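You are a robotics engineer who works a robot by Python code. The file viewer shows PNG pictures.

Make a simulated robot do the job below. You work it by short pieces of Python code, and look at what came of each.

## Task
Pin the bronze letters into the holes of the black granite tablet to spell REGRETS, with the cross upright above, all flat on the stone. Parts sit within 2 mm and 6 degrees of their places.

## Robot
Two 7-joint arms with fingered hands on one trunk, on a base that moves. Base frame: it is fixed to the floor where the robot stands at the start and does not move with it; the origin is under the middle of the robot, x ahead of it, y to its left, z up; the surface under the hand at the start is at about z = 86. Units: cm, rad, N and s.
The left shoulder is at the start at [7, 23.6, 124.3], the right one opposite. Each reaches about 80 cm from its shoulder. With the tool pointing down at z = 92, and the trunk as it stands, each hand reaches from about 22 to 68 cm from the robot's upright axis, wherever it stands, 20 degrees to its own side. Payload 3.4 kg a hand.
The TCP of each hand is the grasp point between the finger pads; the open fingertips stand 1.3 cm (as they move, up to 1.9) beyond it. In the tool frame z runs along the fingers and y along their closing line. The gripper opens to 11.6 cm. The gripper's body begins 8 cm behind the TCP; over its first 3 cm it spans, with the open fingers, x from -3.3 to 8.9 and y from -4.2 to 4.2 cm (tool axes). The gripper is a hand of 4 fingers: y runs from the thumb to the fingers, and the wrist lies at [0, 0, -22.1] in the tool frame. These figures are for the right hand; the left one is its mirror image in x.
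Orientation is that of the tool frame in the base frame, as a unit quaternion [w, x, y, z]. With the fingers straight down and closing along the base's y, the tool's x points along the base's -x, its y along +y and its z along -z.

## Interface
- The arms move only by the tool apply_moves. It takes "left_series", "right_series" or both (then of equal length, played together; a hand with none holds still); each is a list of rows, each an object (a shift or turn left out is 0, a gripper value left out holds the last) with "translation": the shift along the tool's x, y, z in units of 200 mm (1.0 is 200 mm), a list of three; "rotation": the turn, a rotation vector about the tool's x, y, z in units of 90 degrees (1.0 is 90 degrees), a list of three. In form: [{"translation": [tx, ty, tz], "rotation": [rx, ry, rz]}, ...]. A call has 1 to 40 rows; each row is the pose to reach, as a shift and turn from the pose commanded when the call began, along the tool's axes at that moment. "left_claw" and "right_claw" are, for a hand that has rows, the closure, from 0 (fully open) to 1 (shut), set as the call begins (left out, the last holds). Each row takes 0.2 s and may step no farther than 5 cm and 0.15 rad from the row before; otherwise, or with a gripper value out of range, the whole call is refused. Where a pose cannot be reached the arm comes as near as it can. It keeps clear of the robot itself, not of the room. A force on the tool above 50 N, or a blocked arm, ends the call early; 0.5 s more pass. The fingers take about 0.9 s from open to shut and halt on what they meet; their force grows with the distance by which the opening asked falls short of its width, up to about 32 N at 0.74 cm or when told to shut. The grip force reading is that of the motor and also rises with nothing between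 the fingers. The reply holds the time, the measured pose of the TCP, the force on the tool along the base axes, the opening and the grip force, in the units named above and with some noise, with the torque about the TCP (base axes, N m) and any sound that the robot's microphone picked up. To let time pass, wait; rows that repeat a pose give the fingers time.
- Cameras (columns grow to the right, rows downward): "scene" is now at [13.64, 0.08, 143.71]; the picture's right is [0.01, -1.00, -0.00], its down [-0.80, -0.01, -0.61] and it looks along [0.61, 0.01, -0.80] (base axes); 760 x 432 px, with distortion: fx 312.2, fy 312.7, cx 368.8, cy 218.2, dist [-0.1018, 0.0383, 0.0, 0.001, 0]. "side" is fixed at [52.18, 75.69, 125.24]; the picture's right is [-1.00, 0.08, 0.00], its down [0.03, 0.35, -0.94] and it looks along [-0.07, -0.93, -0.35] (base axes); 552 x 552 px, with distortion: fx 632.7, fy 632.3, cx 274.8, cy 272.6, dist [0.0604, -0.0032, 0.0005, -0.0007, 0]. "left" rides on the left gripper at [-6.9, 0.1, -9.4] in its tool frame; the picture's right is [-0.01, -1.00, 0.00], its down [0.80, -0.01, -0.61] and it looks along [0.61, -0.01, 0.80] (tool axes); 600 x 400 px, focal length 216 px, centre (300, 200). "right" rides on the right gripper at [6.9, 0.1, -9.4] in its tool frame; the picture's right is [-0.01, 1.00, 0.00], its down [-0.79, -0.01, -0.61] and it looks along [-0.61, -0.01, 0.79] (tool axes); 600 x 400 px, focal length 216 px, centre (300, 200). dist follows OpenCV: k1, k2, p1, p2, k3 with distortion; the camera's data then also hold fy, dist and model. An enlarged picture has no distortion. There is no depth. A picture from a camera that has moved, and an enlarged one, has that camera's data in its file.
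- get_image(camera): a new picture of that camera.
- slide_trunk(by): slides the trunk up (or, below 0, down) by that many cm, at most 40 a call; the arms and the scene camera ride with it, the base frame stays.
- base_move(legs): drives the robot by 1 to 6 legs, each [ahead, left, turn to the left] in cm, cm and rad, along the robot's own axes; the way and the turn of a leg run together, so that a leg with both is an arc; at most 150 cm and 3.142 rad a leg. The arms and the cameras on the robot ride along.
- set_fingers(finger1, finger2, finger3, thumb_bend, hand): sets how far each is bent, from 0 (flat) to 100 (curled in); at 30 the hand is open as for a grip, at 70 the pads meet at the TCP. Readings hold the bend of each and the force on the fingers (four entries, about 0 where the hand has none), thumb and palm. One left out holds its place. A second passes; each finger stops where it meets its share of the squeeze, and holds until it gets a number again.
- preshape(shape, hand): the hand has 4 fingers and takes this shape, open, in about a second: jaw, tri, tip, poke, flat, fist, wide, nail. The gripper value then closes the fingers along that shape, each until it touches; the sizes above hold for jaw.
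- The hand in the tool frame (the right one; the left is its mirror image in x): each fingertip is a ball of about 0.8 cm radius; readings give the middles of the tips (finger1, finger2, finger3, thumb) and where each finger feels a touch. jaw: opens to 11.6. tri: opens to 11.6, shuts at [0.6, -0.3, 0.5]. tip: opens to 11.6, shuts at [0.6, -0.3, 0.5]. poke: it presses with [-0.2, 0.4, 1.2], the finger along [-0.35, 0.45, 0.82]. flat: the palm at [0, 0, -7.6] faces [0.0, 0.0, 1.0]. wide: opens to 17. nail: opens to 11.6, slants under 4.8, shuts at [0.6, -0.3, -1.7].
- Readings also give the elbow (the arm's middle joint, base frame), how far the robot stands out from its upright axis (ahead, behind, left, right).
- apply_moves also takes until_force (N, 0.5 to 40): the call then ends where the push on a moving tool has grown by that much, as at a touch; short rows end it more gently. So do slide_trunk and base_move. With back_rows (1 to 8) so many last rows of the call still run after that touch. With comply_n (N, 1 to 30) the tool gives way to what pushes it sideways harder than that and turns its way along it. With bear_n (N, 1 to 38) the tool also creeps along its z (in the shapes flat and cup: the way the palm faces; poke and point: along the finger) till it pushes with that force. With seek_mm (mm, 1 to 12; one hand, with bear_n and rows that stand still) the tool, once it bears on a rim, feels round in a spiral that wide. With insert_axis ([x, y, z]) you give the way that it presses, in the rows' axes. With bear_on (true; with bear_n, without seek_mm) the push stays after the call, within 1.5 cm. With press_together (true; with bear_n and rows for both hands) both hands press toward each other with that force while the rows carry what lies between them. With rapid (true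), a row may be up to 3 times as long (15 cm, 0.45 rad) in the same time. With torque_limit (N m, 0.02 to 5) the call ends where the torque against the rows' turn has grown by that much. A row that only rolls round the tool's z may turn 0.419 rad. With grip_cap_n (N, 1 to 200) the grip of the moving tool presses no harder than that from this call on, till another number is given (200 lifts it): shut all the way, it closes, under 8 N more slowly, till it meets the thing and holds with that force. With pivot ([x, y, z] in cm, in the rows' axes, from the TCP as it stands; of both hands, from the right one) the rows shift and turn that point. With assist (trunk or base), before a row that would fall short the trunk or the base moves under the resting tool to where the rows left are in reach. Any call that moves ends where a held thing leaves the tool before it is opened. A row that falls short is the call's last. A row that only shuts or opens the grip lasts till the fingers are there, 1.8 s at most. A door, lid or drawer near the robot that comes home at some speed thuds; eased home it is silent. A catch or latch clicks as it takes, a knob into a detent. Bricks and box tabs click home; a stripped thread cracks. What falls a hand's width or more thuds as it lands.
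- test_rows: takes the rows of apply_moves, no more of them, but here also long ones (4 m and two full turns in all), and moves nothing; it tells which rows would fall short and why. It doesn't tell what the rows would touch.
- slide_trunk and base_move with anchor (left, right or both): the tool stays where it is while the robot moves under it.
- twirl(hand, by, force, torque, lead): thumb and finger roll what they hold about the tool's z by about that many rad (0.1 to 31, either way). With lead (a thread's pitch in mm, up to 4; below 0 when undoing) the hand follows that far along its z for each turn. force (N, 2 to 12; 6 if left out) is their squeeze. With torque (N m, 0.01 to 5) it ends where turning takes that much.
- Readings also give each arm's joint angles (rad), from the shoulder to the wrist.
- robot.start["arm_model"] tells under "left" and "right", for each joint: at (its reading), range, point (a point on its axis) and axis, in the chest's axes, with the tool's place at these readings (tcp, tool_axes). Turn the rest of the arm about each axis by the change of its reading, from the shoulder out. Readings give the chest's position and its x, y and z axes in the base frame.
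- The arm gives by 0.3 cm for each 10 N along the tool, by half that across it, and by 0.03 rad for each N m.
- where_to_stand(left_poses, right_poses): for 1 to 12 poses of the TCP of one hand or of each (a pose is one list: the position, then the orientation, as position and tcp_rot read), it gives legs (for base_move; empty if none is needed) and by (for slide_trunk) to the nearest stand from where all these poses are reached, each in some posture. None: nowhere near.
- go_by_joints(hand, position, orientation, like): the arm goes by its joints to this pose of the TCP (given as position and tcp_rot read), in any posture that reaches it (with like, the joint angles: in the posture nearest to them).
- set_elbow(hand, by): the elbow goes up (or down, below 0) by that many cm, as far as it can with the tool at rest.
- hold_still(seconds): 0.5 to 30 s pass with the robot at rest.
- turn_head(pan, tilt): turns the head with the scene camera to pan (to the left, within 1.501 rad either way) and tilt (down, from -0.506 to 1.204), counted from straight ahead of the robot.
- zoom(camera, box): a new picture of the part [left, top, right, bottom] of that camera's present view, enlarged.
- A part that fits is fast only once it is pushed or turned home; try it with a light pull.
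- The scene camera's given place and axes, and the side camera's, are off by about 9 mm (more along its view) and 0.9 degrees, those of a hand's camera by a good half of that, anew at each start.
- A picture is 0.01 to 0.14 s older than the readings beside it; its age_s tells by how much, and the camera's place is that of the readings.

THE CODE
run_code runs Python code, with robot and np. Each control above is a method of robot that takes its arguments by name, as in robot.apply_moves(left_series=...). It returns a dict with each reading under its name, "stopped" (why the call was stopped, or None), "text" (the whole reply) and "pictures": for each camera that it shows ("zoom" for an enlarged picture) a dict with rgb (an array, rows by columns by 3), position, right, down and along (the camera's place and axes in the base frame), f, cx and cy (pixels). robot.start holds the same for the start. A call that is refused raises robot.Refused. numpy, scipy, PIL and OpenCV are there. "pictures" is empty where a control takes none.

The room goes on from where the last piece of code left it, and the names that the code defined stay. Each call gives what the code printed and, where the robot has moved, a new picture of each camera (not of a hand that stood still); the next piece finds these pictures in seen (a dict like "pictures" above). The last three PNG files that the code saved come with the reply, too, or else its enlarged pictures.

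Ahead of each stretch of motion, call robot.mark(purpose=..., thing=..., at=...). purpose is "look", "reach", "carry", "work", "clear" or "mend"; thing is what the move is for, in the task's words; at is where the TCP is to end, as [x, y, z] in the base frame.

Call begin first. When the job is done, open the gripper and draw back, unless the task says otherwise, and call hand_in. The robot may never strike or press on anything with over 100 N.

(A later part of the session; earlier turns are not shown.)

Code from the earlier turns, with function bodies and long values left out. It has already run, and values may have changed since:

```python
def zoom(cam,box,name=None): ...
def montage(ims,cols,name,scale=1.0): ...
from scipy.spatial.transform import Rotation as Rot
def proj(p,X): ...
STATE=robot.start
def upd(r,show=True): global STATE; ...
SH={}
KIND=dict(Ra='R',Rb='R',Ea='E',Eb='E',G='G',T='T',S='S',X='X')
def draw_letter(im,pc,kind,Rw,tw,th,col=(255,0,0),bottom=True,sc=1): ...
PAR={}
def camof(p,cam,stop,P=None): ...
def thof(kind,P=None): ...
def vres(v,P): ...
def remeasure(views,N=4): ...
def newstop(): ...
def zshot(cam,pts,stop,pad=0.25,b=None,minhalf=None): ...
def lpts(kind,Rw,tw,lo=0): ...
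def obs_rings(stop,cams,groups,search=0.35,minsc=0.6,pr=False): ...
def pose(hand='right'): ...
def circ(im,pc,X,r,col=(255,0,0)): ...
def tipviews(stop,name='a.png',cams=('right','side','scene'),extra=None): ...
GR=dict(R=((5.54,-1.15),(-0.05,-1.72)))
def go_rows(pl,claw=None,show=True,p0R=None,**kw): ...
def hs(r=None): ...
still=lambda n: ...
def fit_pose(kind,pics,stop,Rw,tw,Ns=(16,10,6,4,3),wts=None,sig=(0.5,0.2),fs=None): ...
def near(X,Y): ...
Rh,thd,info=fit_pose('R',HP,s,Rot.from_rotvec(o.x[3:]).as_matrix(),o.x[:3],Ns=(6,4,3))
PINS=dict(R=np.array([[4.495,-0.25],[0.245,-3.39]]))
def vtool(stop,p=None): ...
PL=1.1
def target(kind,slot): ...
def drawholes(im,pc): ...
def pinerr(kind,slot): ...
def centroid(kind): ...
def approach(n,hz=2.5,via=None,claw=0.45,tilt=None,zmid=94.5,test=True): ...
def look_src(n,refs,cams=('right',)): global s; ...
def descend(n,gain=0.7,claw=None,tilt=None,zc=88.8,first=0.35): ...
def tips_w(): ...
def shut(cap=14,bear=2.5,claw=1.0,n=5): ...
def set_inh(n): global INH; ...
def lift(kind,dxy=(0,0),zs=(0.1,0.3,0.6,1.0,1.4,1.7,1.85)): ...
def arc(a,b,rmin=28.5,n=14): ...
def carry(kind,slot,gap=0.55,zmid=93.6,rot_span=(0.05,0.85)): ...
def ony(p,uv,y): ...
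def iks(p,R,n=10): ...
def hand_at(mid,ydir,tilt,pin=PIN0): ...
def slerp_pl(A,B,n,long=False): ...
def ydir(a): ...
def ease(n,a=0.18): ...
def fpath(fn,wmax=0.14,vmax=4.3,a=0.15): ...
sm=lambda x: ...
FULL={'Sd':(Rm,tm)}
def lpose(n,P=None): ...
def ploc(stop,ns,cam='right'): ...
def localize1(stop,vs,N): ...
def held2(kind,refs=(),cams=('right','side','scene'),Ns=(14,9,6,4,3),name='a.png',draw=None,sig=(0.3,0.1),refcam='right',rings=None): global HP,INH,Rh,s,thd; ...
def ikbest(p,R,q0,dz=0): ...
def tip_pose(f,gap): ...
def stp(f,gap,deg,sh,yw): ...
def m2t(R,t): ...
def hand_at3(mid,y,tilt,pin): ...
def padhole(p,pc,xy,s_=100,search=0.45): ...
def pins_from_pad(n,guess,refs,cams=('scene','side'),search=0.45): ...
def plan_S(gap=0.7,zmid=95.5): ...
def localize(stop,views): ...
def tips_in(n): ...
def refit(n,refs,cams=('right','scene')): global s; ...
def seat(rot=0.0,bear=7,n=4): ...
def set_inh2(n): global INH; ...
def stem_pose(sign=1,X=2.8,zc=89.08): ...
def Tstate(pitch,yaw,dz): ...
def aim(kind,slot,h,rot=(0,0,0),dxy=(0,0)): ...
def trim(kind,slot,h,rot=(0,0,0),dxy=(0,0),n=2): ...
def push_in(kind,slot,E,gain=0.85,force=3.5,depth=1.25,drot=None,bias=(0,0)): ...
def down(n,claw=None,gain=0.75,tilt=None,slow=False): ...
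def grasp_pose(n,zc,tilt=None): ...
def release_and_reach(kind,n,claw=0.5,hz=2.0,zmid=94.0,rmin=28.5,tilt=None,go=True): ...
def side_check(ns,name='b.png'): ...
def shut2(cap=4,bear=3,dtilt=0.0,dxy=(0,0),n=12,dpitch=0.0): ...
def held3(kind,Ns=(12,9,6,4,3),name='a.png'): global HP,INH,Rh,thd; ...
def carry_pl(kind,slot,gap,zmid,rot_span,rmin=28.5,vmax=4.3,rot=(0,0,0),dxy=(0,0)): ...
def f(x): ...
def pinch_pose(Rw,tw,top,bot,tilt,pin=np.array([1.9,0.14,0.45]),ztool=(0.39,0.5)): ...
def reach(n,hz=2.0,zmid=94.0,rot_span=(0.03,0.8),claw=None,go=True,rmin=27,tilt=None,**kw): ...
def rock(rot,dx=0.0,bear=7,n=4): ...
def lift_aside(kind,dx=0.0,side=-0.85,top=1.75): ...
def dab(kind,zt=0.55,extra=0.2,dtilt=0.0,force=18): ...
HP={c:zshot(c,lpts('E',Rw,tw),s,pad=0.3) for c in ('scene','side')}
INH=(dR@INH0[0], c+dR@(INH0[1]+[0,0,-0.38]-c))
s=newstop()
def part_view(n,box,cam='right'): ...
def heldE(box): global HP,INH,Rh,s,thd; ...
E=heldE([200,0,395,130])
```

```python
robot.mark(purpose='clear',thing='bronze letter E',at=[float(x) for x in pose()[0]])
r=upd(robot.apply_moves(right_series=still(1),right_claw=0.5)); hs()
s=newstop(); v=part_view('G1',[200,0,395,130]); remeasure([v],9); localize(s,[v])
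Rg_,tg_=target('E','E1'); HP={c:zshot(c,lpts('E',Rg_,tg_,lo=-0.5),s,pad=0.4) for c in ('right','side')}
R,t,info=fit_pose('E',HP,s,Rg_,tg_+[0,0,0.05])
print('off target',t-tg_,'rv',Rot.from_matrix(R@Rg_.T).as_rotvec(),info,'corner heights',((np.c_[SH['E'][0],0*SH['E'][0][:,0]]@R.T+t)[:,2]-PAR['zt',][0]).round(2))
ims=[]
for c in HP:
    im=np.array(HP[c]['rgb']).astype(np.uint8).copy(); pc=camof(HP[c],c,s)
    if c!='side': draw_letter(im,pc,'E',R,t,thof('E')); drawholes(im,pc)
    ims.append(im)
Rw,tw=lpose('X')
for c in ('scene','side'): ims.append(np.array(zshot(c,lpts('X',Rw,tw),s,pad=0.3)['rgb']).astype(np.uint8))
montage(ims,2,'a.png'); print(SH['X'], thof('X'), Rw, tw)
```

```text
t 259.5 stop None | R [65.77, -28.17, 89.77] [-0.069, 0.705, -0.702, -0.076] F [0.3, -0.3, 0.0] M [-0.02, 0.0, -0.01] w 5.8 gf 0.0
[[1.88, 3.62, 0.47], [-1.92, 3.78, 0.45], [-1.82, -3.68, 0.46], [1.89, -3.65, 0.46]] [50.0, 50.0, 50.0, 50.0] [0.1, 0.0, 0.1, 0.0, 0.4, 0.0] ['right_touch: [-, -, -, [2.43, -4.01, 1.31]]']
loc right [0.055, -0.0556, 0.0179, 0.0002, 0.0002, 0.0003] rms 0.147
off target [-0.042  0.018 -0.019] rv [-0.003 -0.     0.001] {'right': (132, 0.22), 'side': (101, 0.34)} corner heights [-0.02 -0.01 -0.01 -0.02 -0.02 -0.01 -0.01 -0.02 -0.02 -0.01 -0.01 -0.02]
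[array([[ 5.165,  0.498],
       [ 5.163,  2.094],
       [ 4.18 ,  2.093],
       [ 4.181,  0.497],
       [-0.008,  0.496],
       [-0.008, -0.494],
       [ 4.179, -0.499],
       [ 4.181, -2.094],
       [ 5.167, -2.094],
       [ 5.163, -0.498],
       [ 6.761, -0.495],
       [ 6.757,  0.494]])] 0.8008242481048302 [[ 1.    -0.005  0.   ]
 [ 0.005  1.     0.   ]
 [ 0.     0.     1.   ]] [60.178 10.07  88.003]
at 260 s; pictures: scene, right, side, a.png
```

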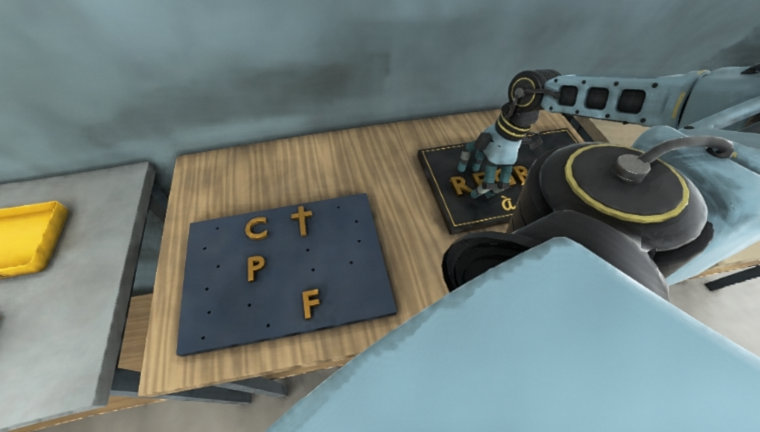

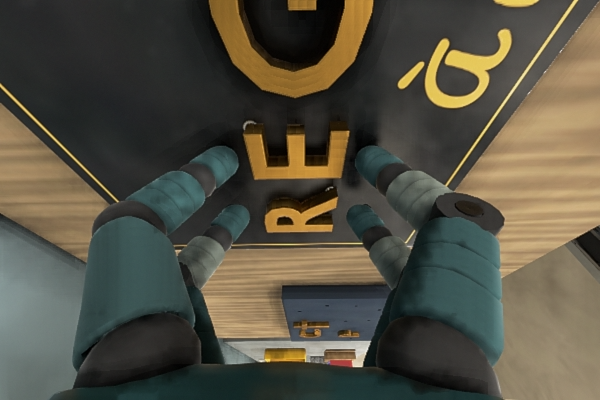

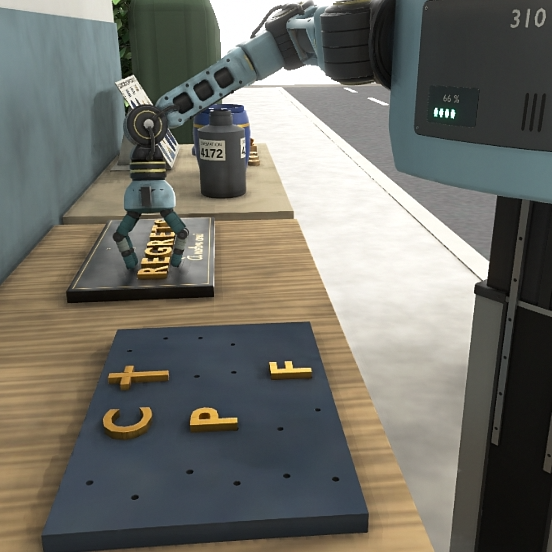

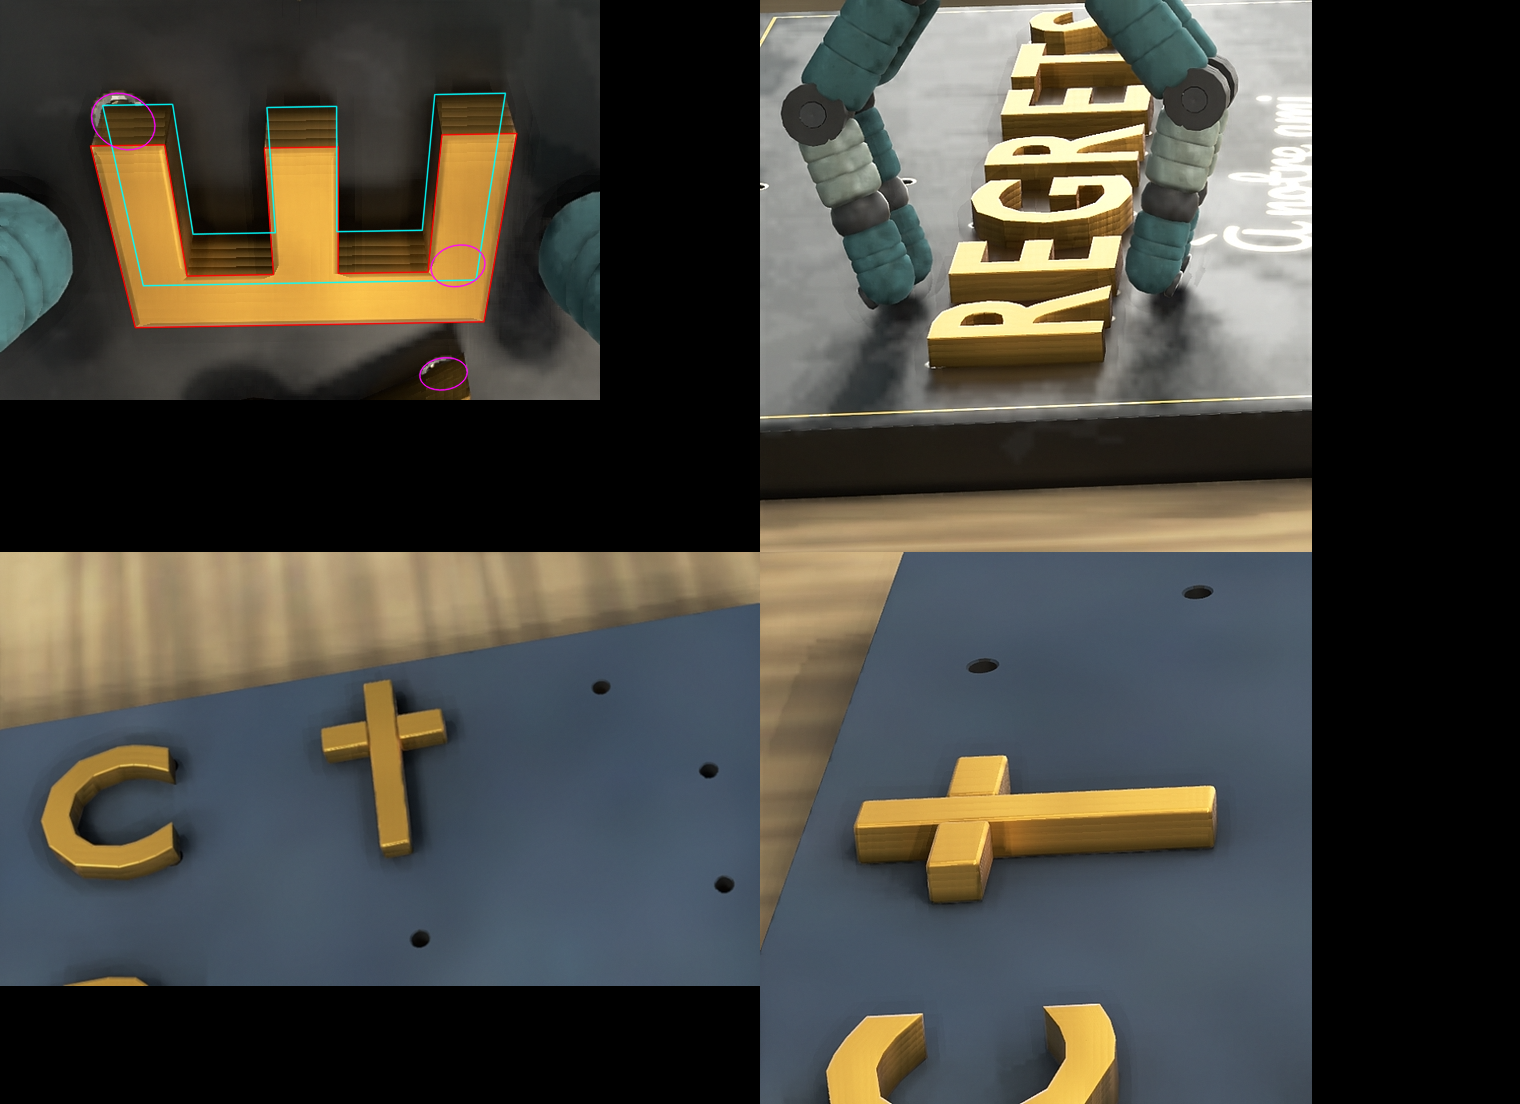

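```python
print(FULL.keys(), KIND)
KIND['E1']='E'; FULL['E1']=(R,t)
r=reach('X',claw=0.36)
if r:
    nv,pt,Rt=look_src('X',['X']); pg,Rg=grasp_pose('X',88.9); print('to go',pg-pt,Rot.from_matrix(Rg@Rt.T).as_rotvec()); tips_in('X'); tipviews(s)
```

```text
dict_keys(['Sd', 'Se']) {'Ra': 'R', 'Rb': 'R', 'Ea': 'E', 'Eb': 'E', 'G': 'G', 'T': 'T', 'S': 'S', 'X': 'X', 'R1': 'R', 'Sd': 'Sm', 'Se': 'S', 'S1': 'S', 'T1': 'T', 'E2': 'E', 'R2': 'R', 'G1': 'G'}
14 every row is in reach
right fingertips at the last pose, as now bent (base frame): [[59.9, 10.1, 88.8], [59.8, 13.9, 89.0], [67.3, 13.9, 88.9], [67.3, 10.1, 88.7]]
t 263.5 stop None | R [63.65, 11.93, 91.16] [-0.018, 0.708, -0.705, -0.026] F [-0.8, -0.1, -0.1] M [-0.01, 0.0, 0.04] w 7.49 gf 0.1
[[1.9, 4.51, 0.58], [-1.92, 4.54, 0.45], [-1.84, -4.52, 0.62], [1.94, -4.54, 0.52]] [44.0, 44.0, 45.0, 44.0] [0.1, 0.0, 0.0, 0.0, 0.0, 0.0] []
[60.99, -18.77, 120.54] [1.377, 0.93, -1.684, 1.876, -1.759, 1.286, 1.574] False
right X [-1.  4.] 0.96 151 | 
loc right [0.0137, -0.0262, -0.0401, 0.0003, 0.0001, 0.0001] rms 0.1
to go [-0.031 -0.011 -1.658] [0.002 0.002 0.001]
tips in letter frame [[-1.03, 0.02, 2.46], [8.02, -0.03, 2.43]]
at 263 s; pictures: scene, right, side, a.png
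```

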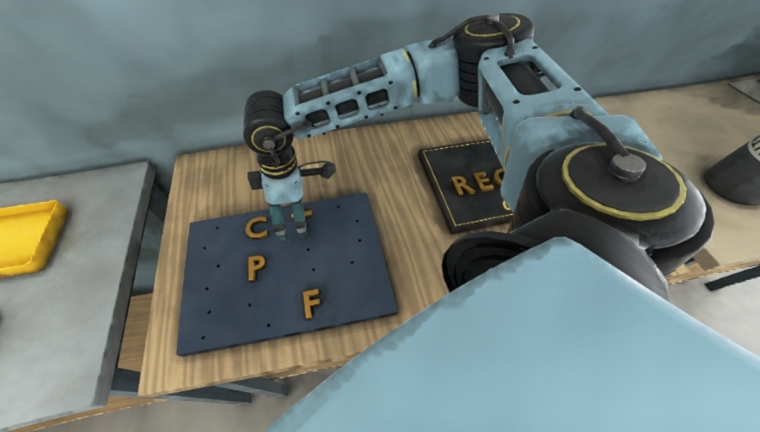

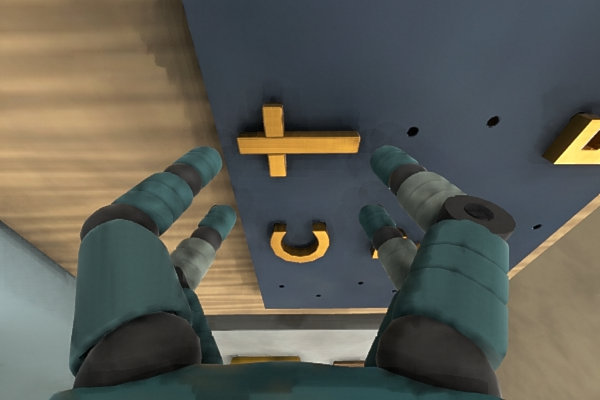

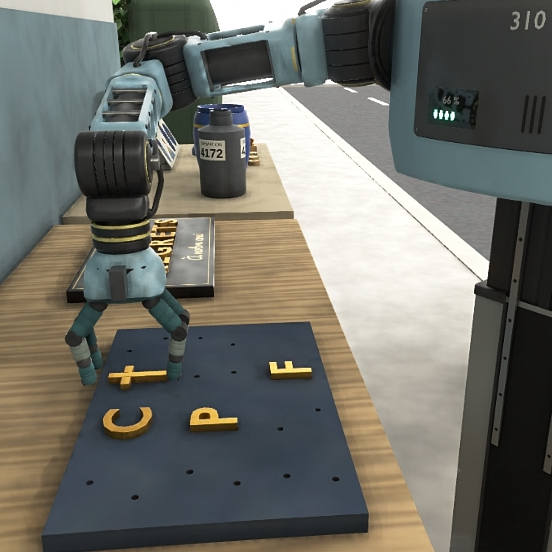

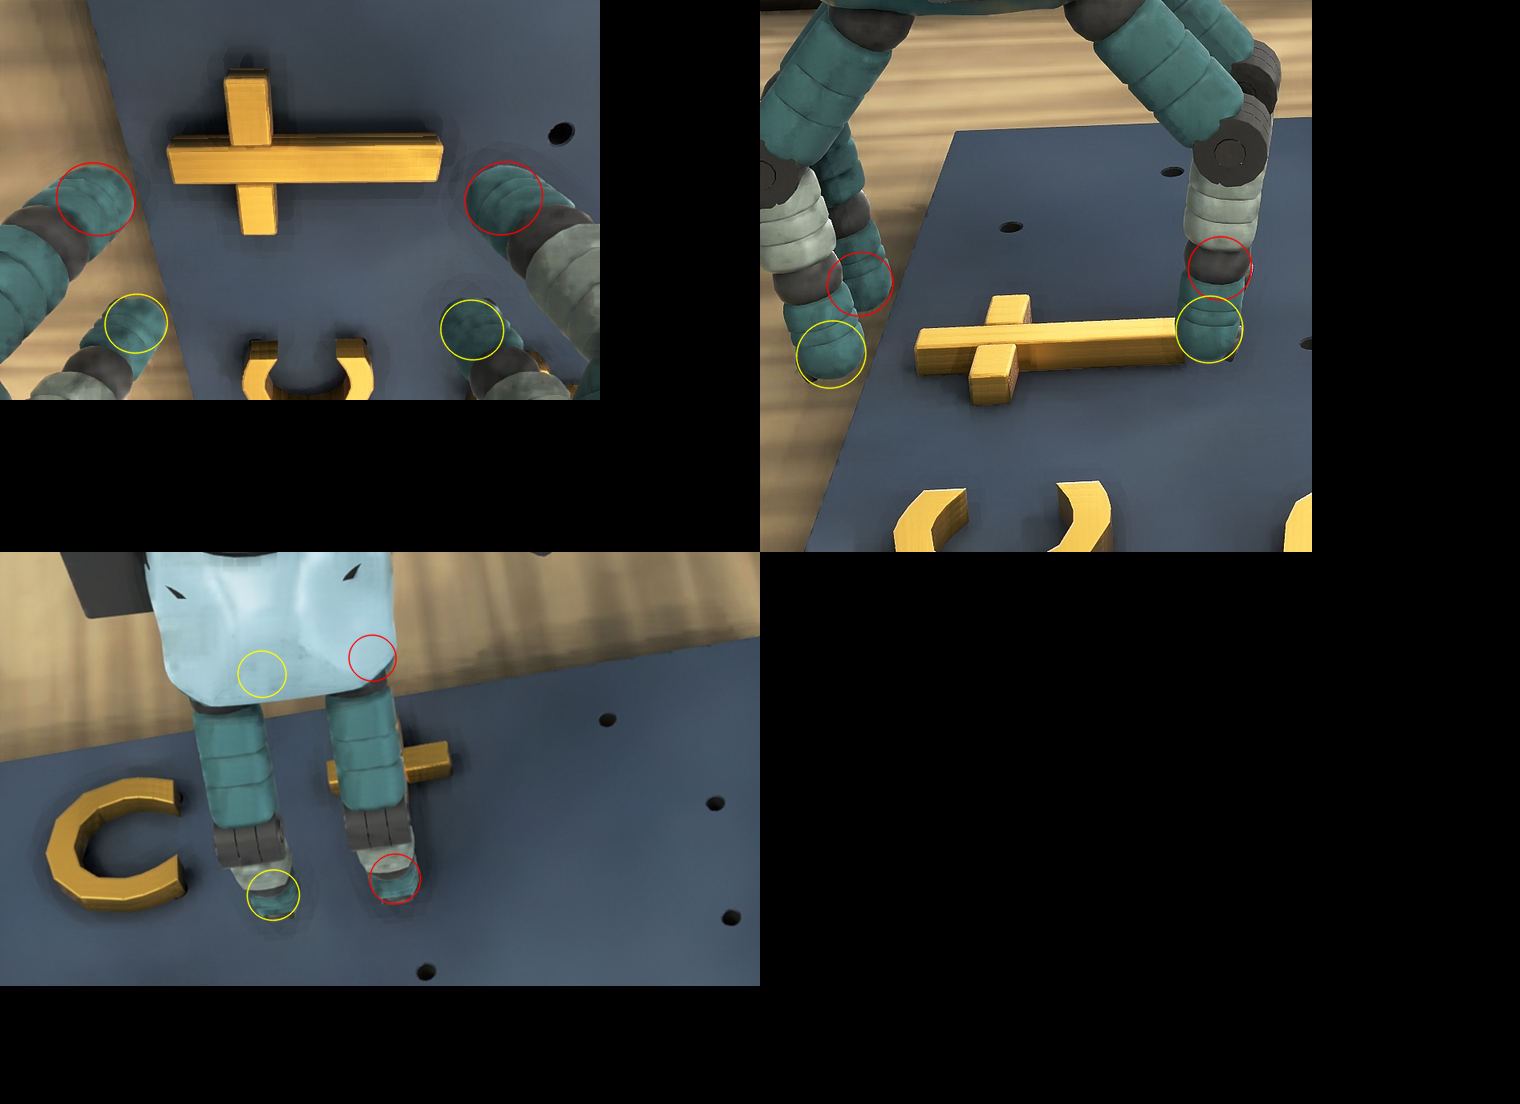

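```python
import cv2
from PIL import Image
T=tips_w(); print(T.round(2))
p=zshot('right',np.array([[68.1,7,88],[68.1,13,88],[66,10,88]]),s); pc=camof(p,'right',s); im=np.array(p['rgb']).astype(np.uint8).copy()
g=im.astype(float)
for y in (6.5,7,8,9):
    xs=np.arange(67.4,68.8,0.01); uv=proj(pc,np.c_[xs,xs*0+y,xs*0+88.0])
    from scipy.ndimage import map_coordinates
    v=map_coordinates(g[...,0]-g[...,2],[uv[:,1],uv[:,0]],order=1); print(y,xs[np.argmax(np.convolve(np.gradient(v),np.ones(5),'same'))].round(2))
q=zshot('side',np.vstack([T[2]+[1,0,1],T[2]-[1,0,1],T[3]+[1,0,1],T[3]-[1,0,1]]),s,pad=0.1,minhalf=20); qc=camof(q,'side',s); im2=np.array(q['rgb']).astype(np.uint8).copy()
for t in T: circ(im2,qc,t,0.8,(255,0,0))
q=zshot('side',np.vstack([T[1]+[1,0,1],T[1]-[1,0,1],T[0]+[1,0,1],T[0]-[1,0,1]]),s,pad=0.1,minhalf=20); qc=camof(q,'side',s); im3=np.array(q['rgb']).astype(np.uint8).copy()
for t in T: circ(im3,qc,t,0.8,(255,0,0))
montage([im2,im3,im],2,'a.png')
```

```text
[[59.15 10.09 90.46]
 [59.1  13.89 90.83]
 [68.16 13.86 90.57]
 [68.2  10.08 90.43]]
6.5 68.22
7 68.22
8 68.22
9 68.21
at 263 s; pictures: a.png
```

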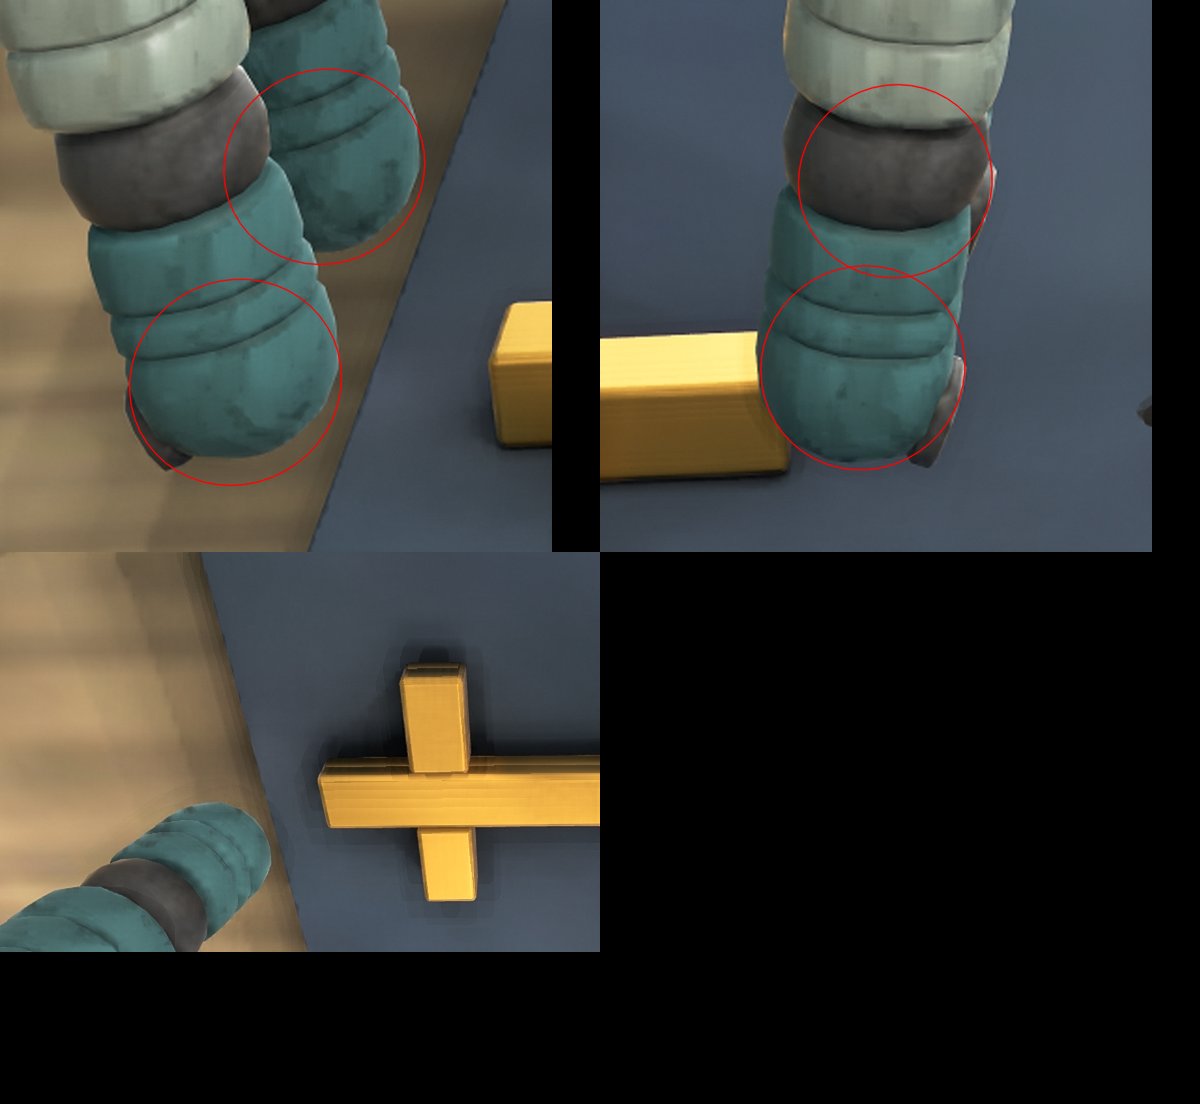

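```python
GR['X']=((7.26,0),(-0.74,0))
r=down('X',claw=0.403,gain=0.85)
nv,pt,Rt=look_src('X',['X']); tips_in('X'); tipviews(s)
```

```text
t 266.4 stop None | R [63.5, 11.81, 89.36] [-0.018, 0.708, -0.705, -0.026] F [1.0, 0.1, -0.7] M [-0.04, 0.01, 0.01] w 6.92 gf 0.0
[[1.83, 4.33, 0.52], [-1.84, 4.2, 0.49], [-1.89, -4.26, 0.5], [1.94, -4.31, 0.51]] [46.0, 46.0, 46.0, 46.0] [0.1, 0.0, 0.0, 0.0, 0.3, 0.0] []
right X [-5.  7.] 0.96 141 | 
loc right [0.0587, -0.0706, -0.0363, 0.0005, 0.0004, 0.0001] rms 0.144
tips in letter frame [[-0.91, 0.06, 0.84], [7.73, -0.06, 0.74]]
at 266 s; pictures: scene, right, side, a.png
```

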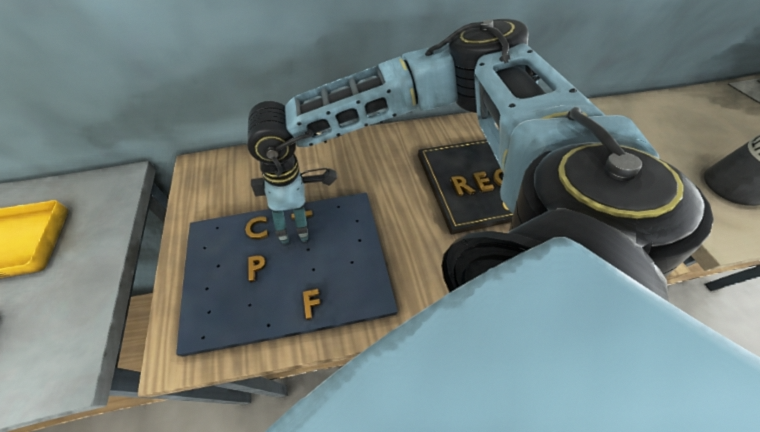

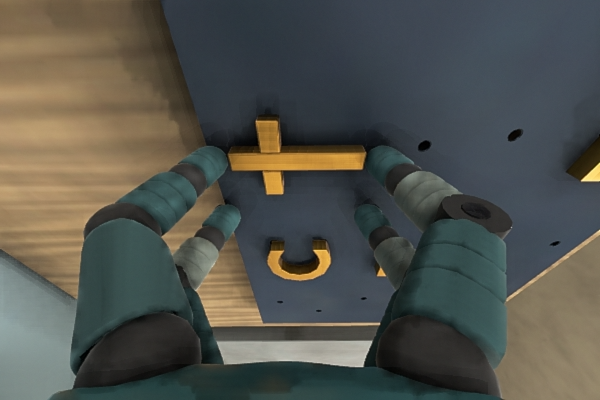

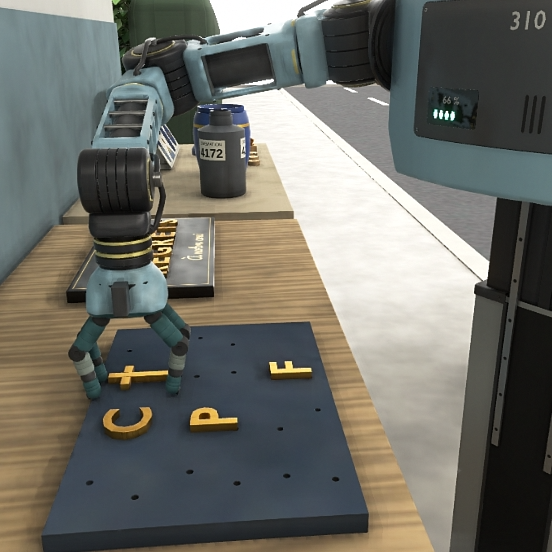

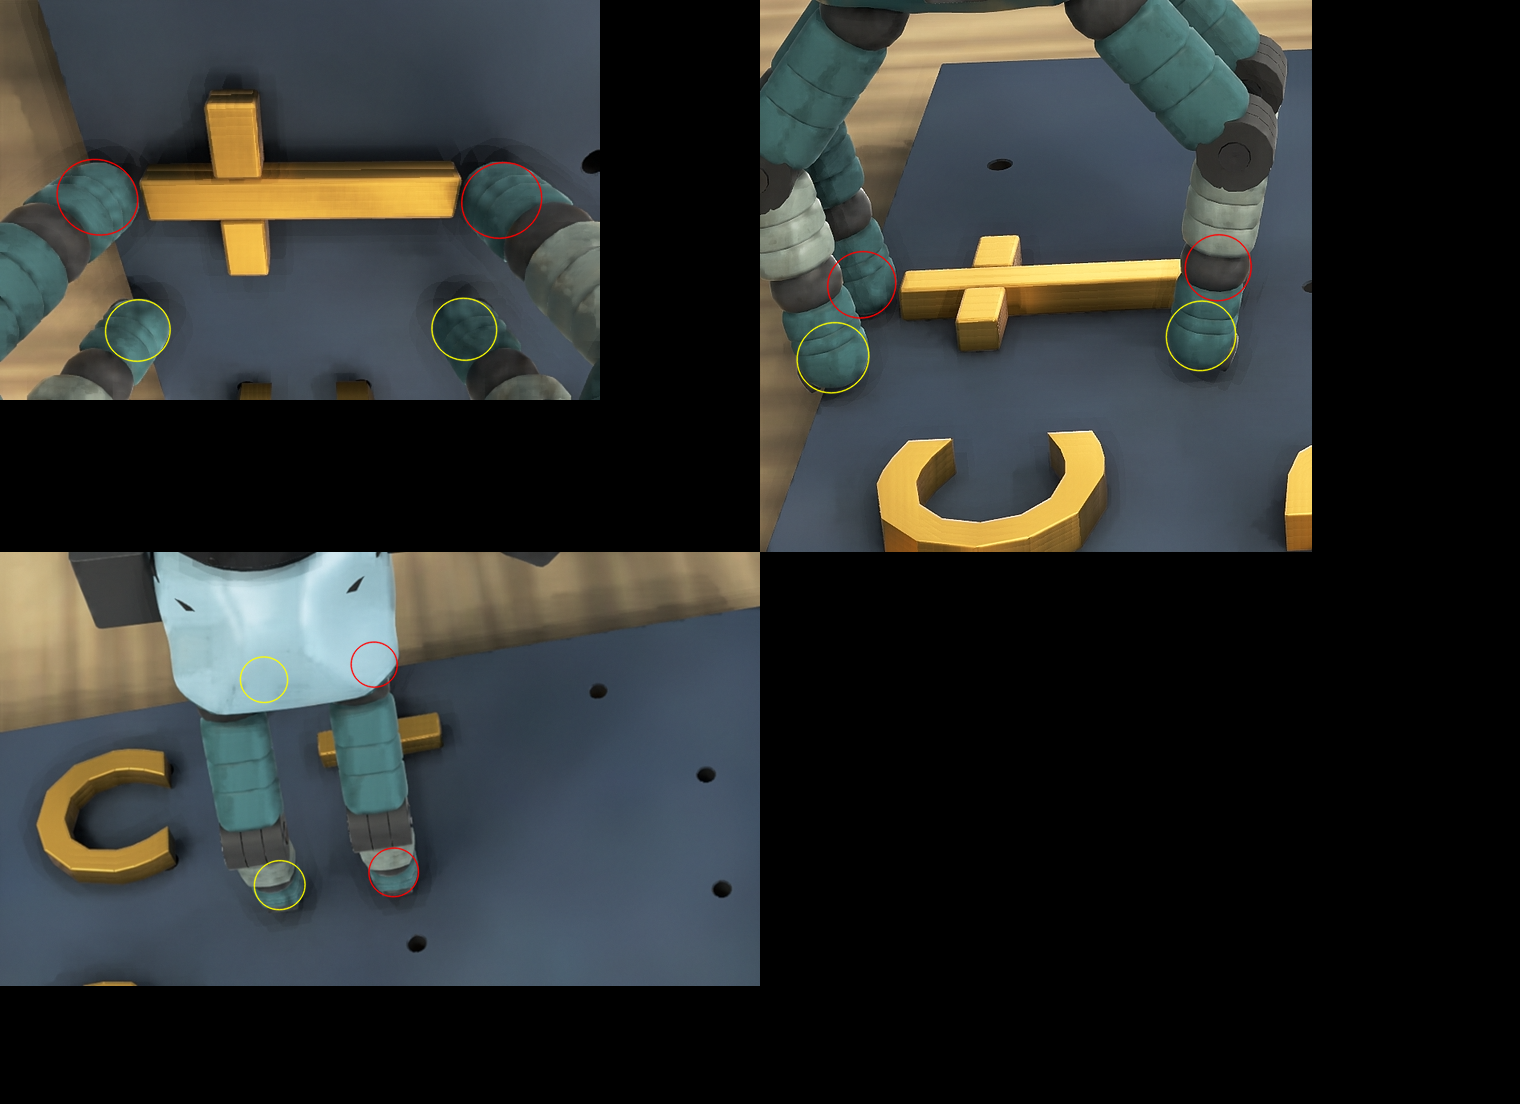

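```python
GR['X']=((7.38,0),(-0.62,0))
pt,Rt=vtool(s); T=tips_w(); c=(T[0]+T[3])/2; dR=Rot.from_rotvec(Rt[:,0]*0.012).as_matrix(); q=(c+dR@(pt-c)+[0,0,0.01],dR@Rt)
print((dR@(T[3]-c)+c).round(2),(dR@(T[0]-c)+c).round(2))
r=go_rows([q]*8,p0R=(pt,Rt),claw=1.0,grip_cap_n=4.5); hs()
X0pose=lpose('X')
s=newstop(); pt,Rt=vtool(s); tipviews(s)
PAR['s','right',s]=PAR['s','right',s-1].copy() if isinstance(s,int) else PAR.get(('s','right',s),np.zeros(6)); print(s)
nv,pt,Rt=look_src('X',['X']); tips_in('X'); tipviews(s)
```

```text
[67.91 10.05 88.79] [59.27 10.13 88.79]
t 268.6 stop None | R [63.49, 11.8, 89.34] [-0.02, 0.709, -0.704, -0.021] F [0.7, 0.1, -0.3] M [-0.03, -0.01, -0.01] w 4.9 gf 0.1
[[1.8, 4.21, 0.45], [-1.85, 1.3, 0.48], [-1.9, -1.49, 0.54], [1.88, -4.16, 0.48]] [47.0, 66.0, 65.0, 47.0] [0.6, 0.1, 0.0, 0.1, 0.4, 0.0] ['right_touch: [[2.33, 4.63, 1.32], -, -, [2.02, -3.68, 0.59]]']
112
right X [-1. -1.] 0.98 157 | 
loc right [0.0038, 0.0209, -0.0041, -0.0, 0.0, 0.0] rms 0.1
tips in letter frame [[-0.9, 0.02, 0.93], [7.47, -0.05, 0.87]]
at 269 s; pictures: scene, right, side, a.png
```

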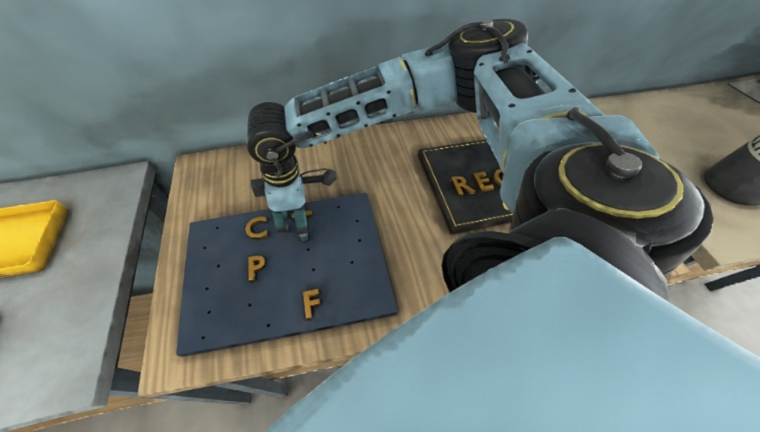

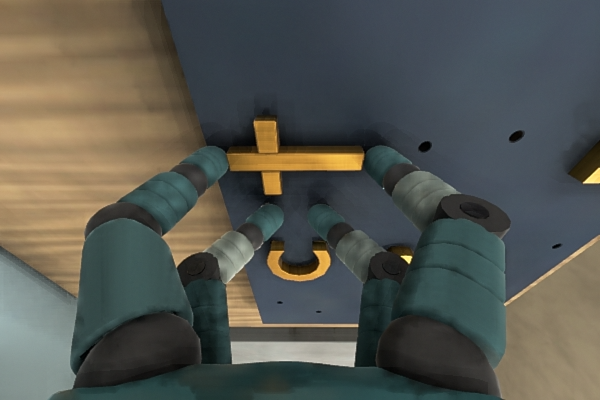

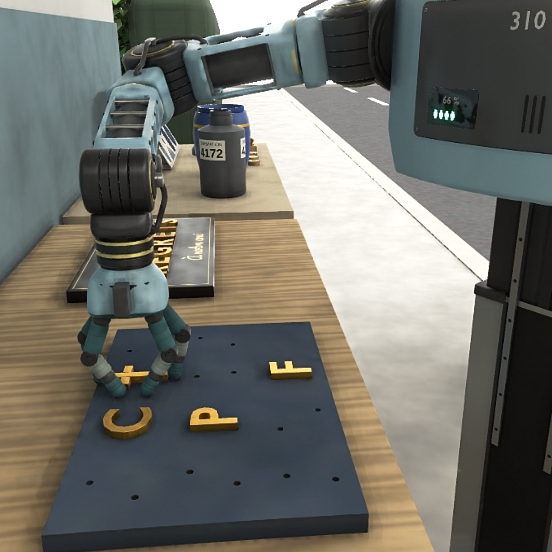

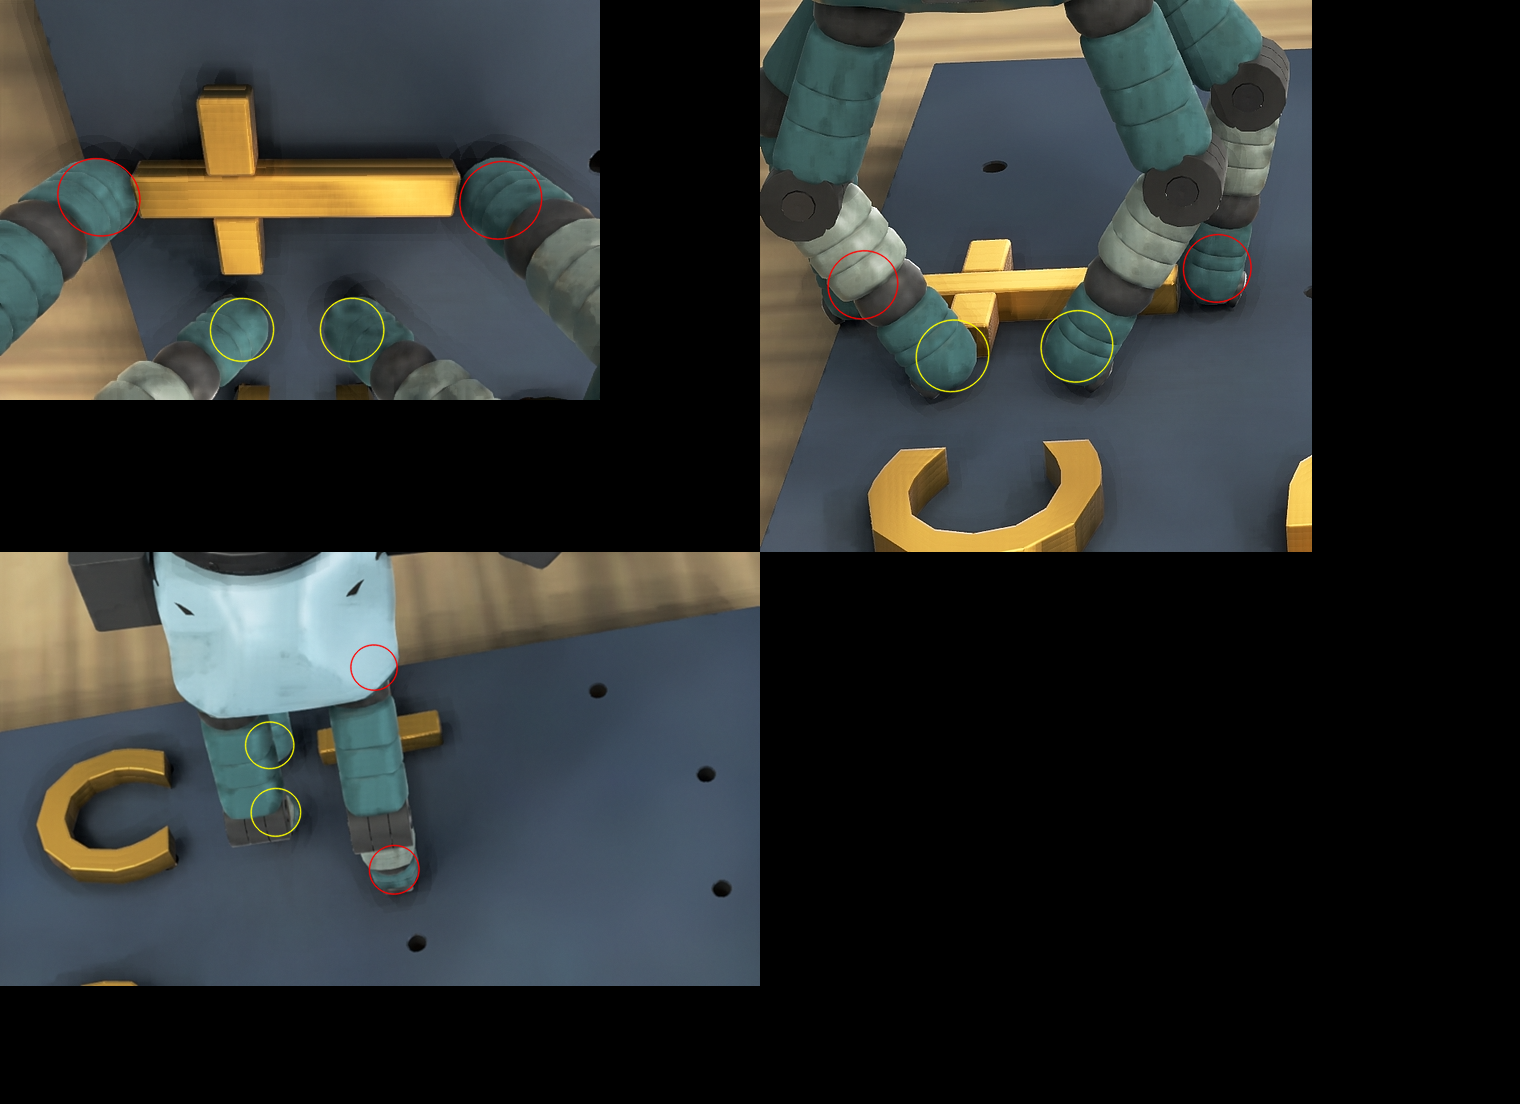

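```python
r=robot.get_image(camera='right'); print(r.keys()); print(r['text'][:900])
```

```text
dict_keys(['stopped', 'text', 'taken', 'pictures'])
taken
at 269 s; pictures: none, as the robot has not moved
```

```python
r=upd(robot.hold_still(seconds=0.5)); hs()
s=newstop(); ploc(s,['X']); tips_in('X'); tipviews(s)
print(vtool(s)[0], pose()[0])
```

```text
t 269.1 stop None | R [63.49, 11.8, 89.34] [-0.02, 0.709, -0.704, -0.021] F [1.9, 0.4, 1.1] M [-0.04, 0.01, 0.0] w 4.38 gf 2.3
[[1.8, 4.21, 0.45], [-1.94, 0.62, 0.46], [-1.9, -0.88, 0.48], [1.88, -4.16, 0.48]] [47.0, 71.0, 69.0, 47.0] [0.7, 0.0, 0.1, 0.0, 0.4, 0.0] ['right_touch: [[2.33, 4.6, 1.29], -, -, [2.03, -3.73, 0.54]]']
ploc [ 0.002  0.021 -0.008 -0.    -0.     0.   ] [('X', 160, 0.27)]
tips in letter frame [[-0.9, 0.02, 0.93], [7.47, -0.06, 0.87]]
[63.483 11.881 89.474] [63.484 11.87  89.454]
at 269 s; pictures: scene, right, side, a.png
```

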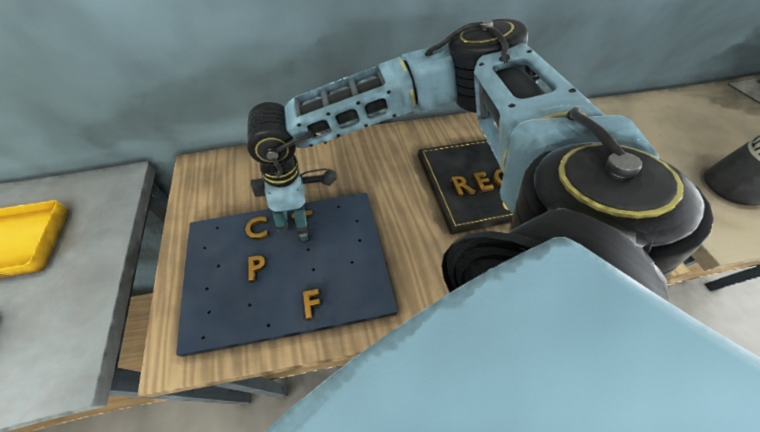

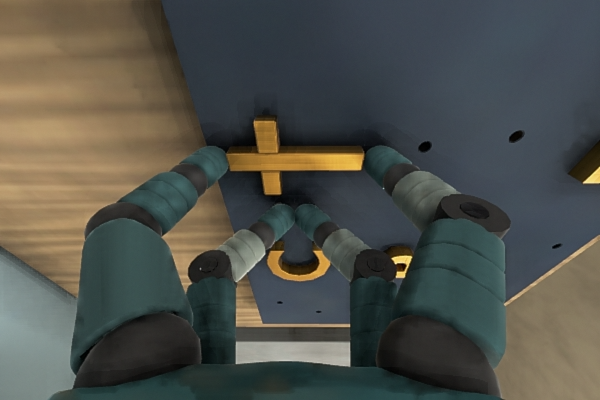

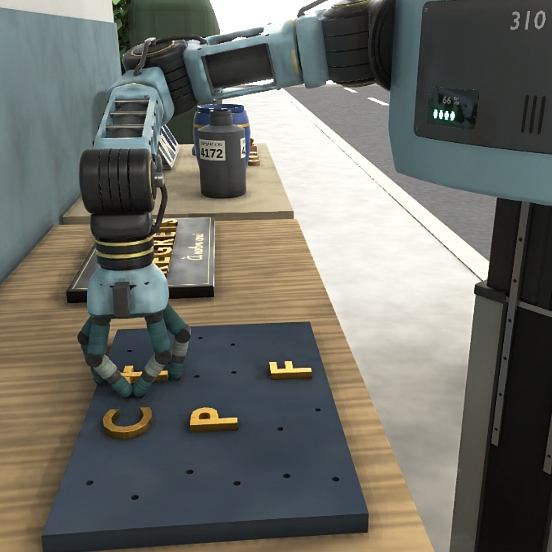

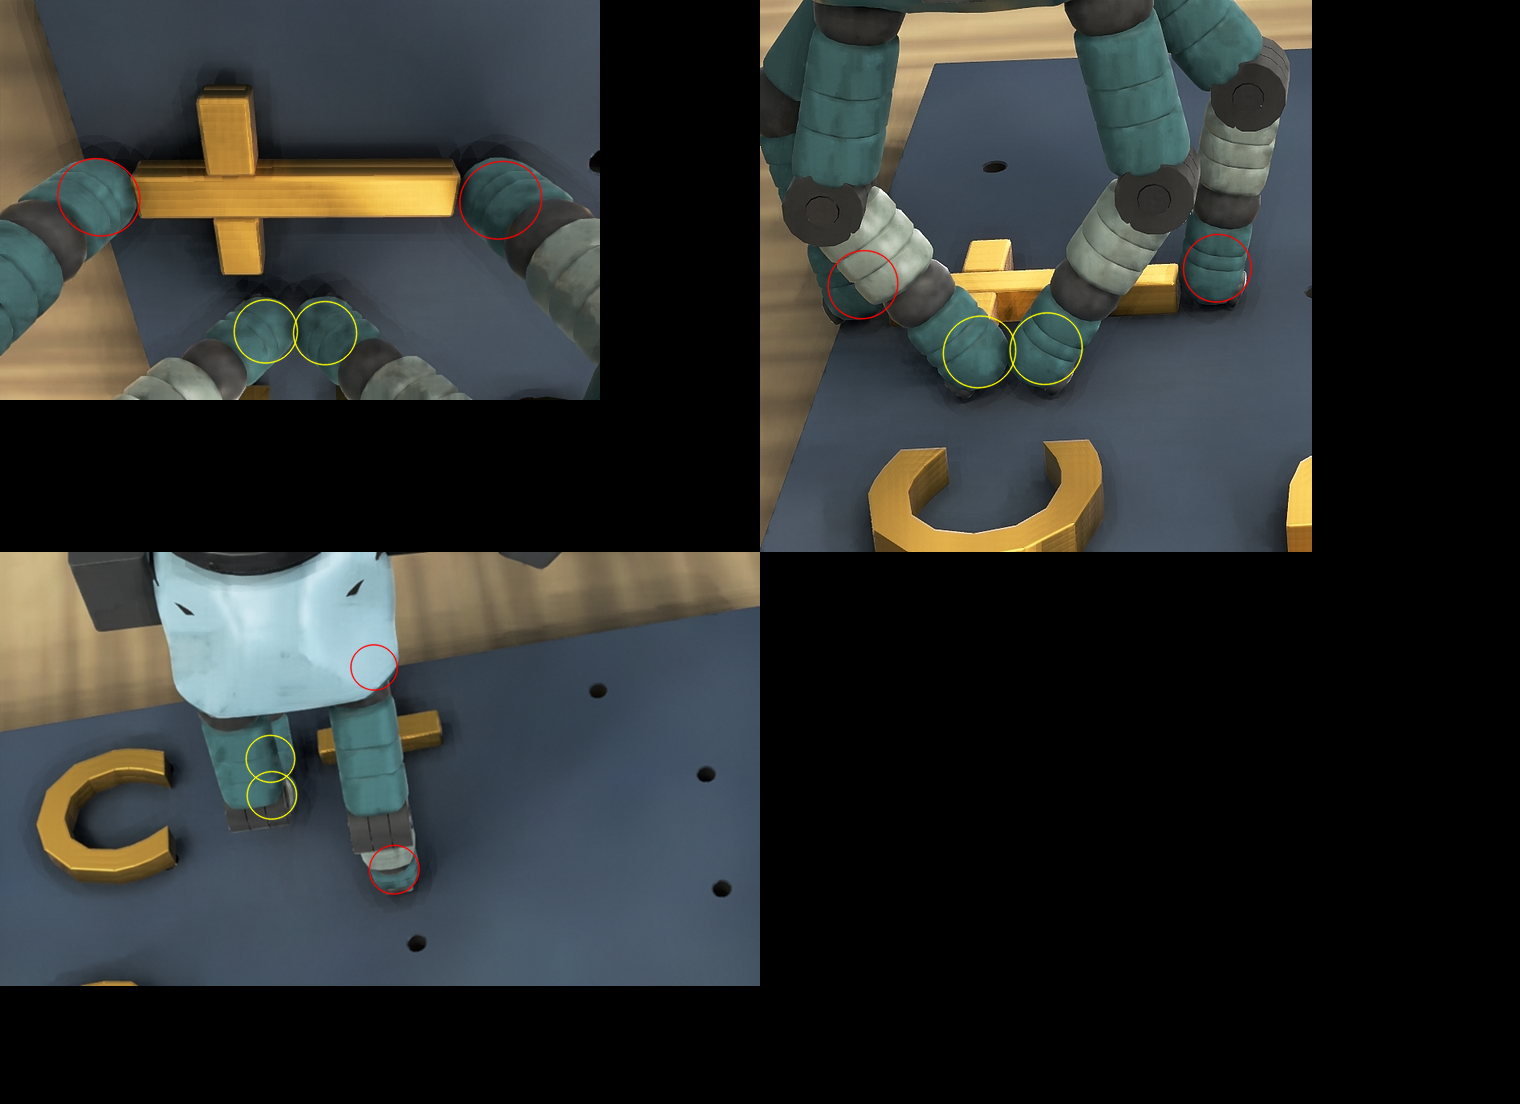

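```python
r=upd(robot.apply_moves(right_series=still(5),bear_n=4)); hs()
s=newstop(); Rw,tw=lpose('X'); HP={c:zshot(c,lpts('X',Rw,tw),s,pad=0.3) for c in ('right','side')}
R,t,info=fit_pose('X',HP,s,Rw,tw,Ns=(9,6,4,3)); print('moved',t-tw,Rot.from_matrix(R@Rw.T).as_rotvec(),info)
ploc(s,['X']); tips_in('X'); tipviews(s)
```

```text
t 270.2 stop None | R [63.48, 11.8, 89.32] [-0.021, 0.708, -0.705, -0.019] F [-0.4, -0.6, 3.0] M [-0.04, -0.06, 0.0] w 4.17 gf 4.4
[[1.89, 3.98, 0.47], [-1.84, 0.39, 0.52], [-1.92, -0.77, 0.42], [1.85, -4.05, 0.56]] [48.0, 72.0, 70.0, 48.0] [5.2, 0.0, 0.1, 0.0, 6.2, 0.0] ['right_touch: [[2.0, 3.67, 0.69], -, -, [2.06, -3.85, 0.81]]']
moved [-0.028  0.021  0.045] [-0.015  0.002  0.002] {'right': (105, 0.24), 'side': (57, 0.65)}
ploc [-0.022 -0.046 -0.053  0.    -0.     0.   ] [('X', 151, 0.21)]
tips in letter frame [[-0.61, 0.02, 0.74], [7.42, 0.06, 0.66]]
at 270 s; pictures: scene, side, a.png
```

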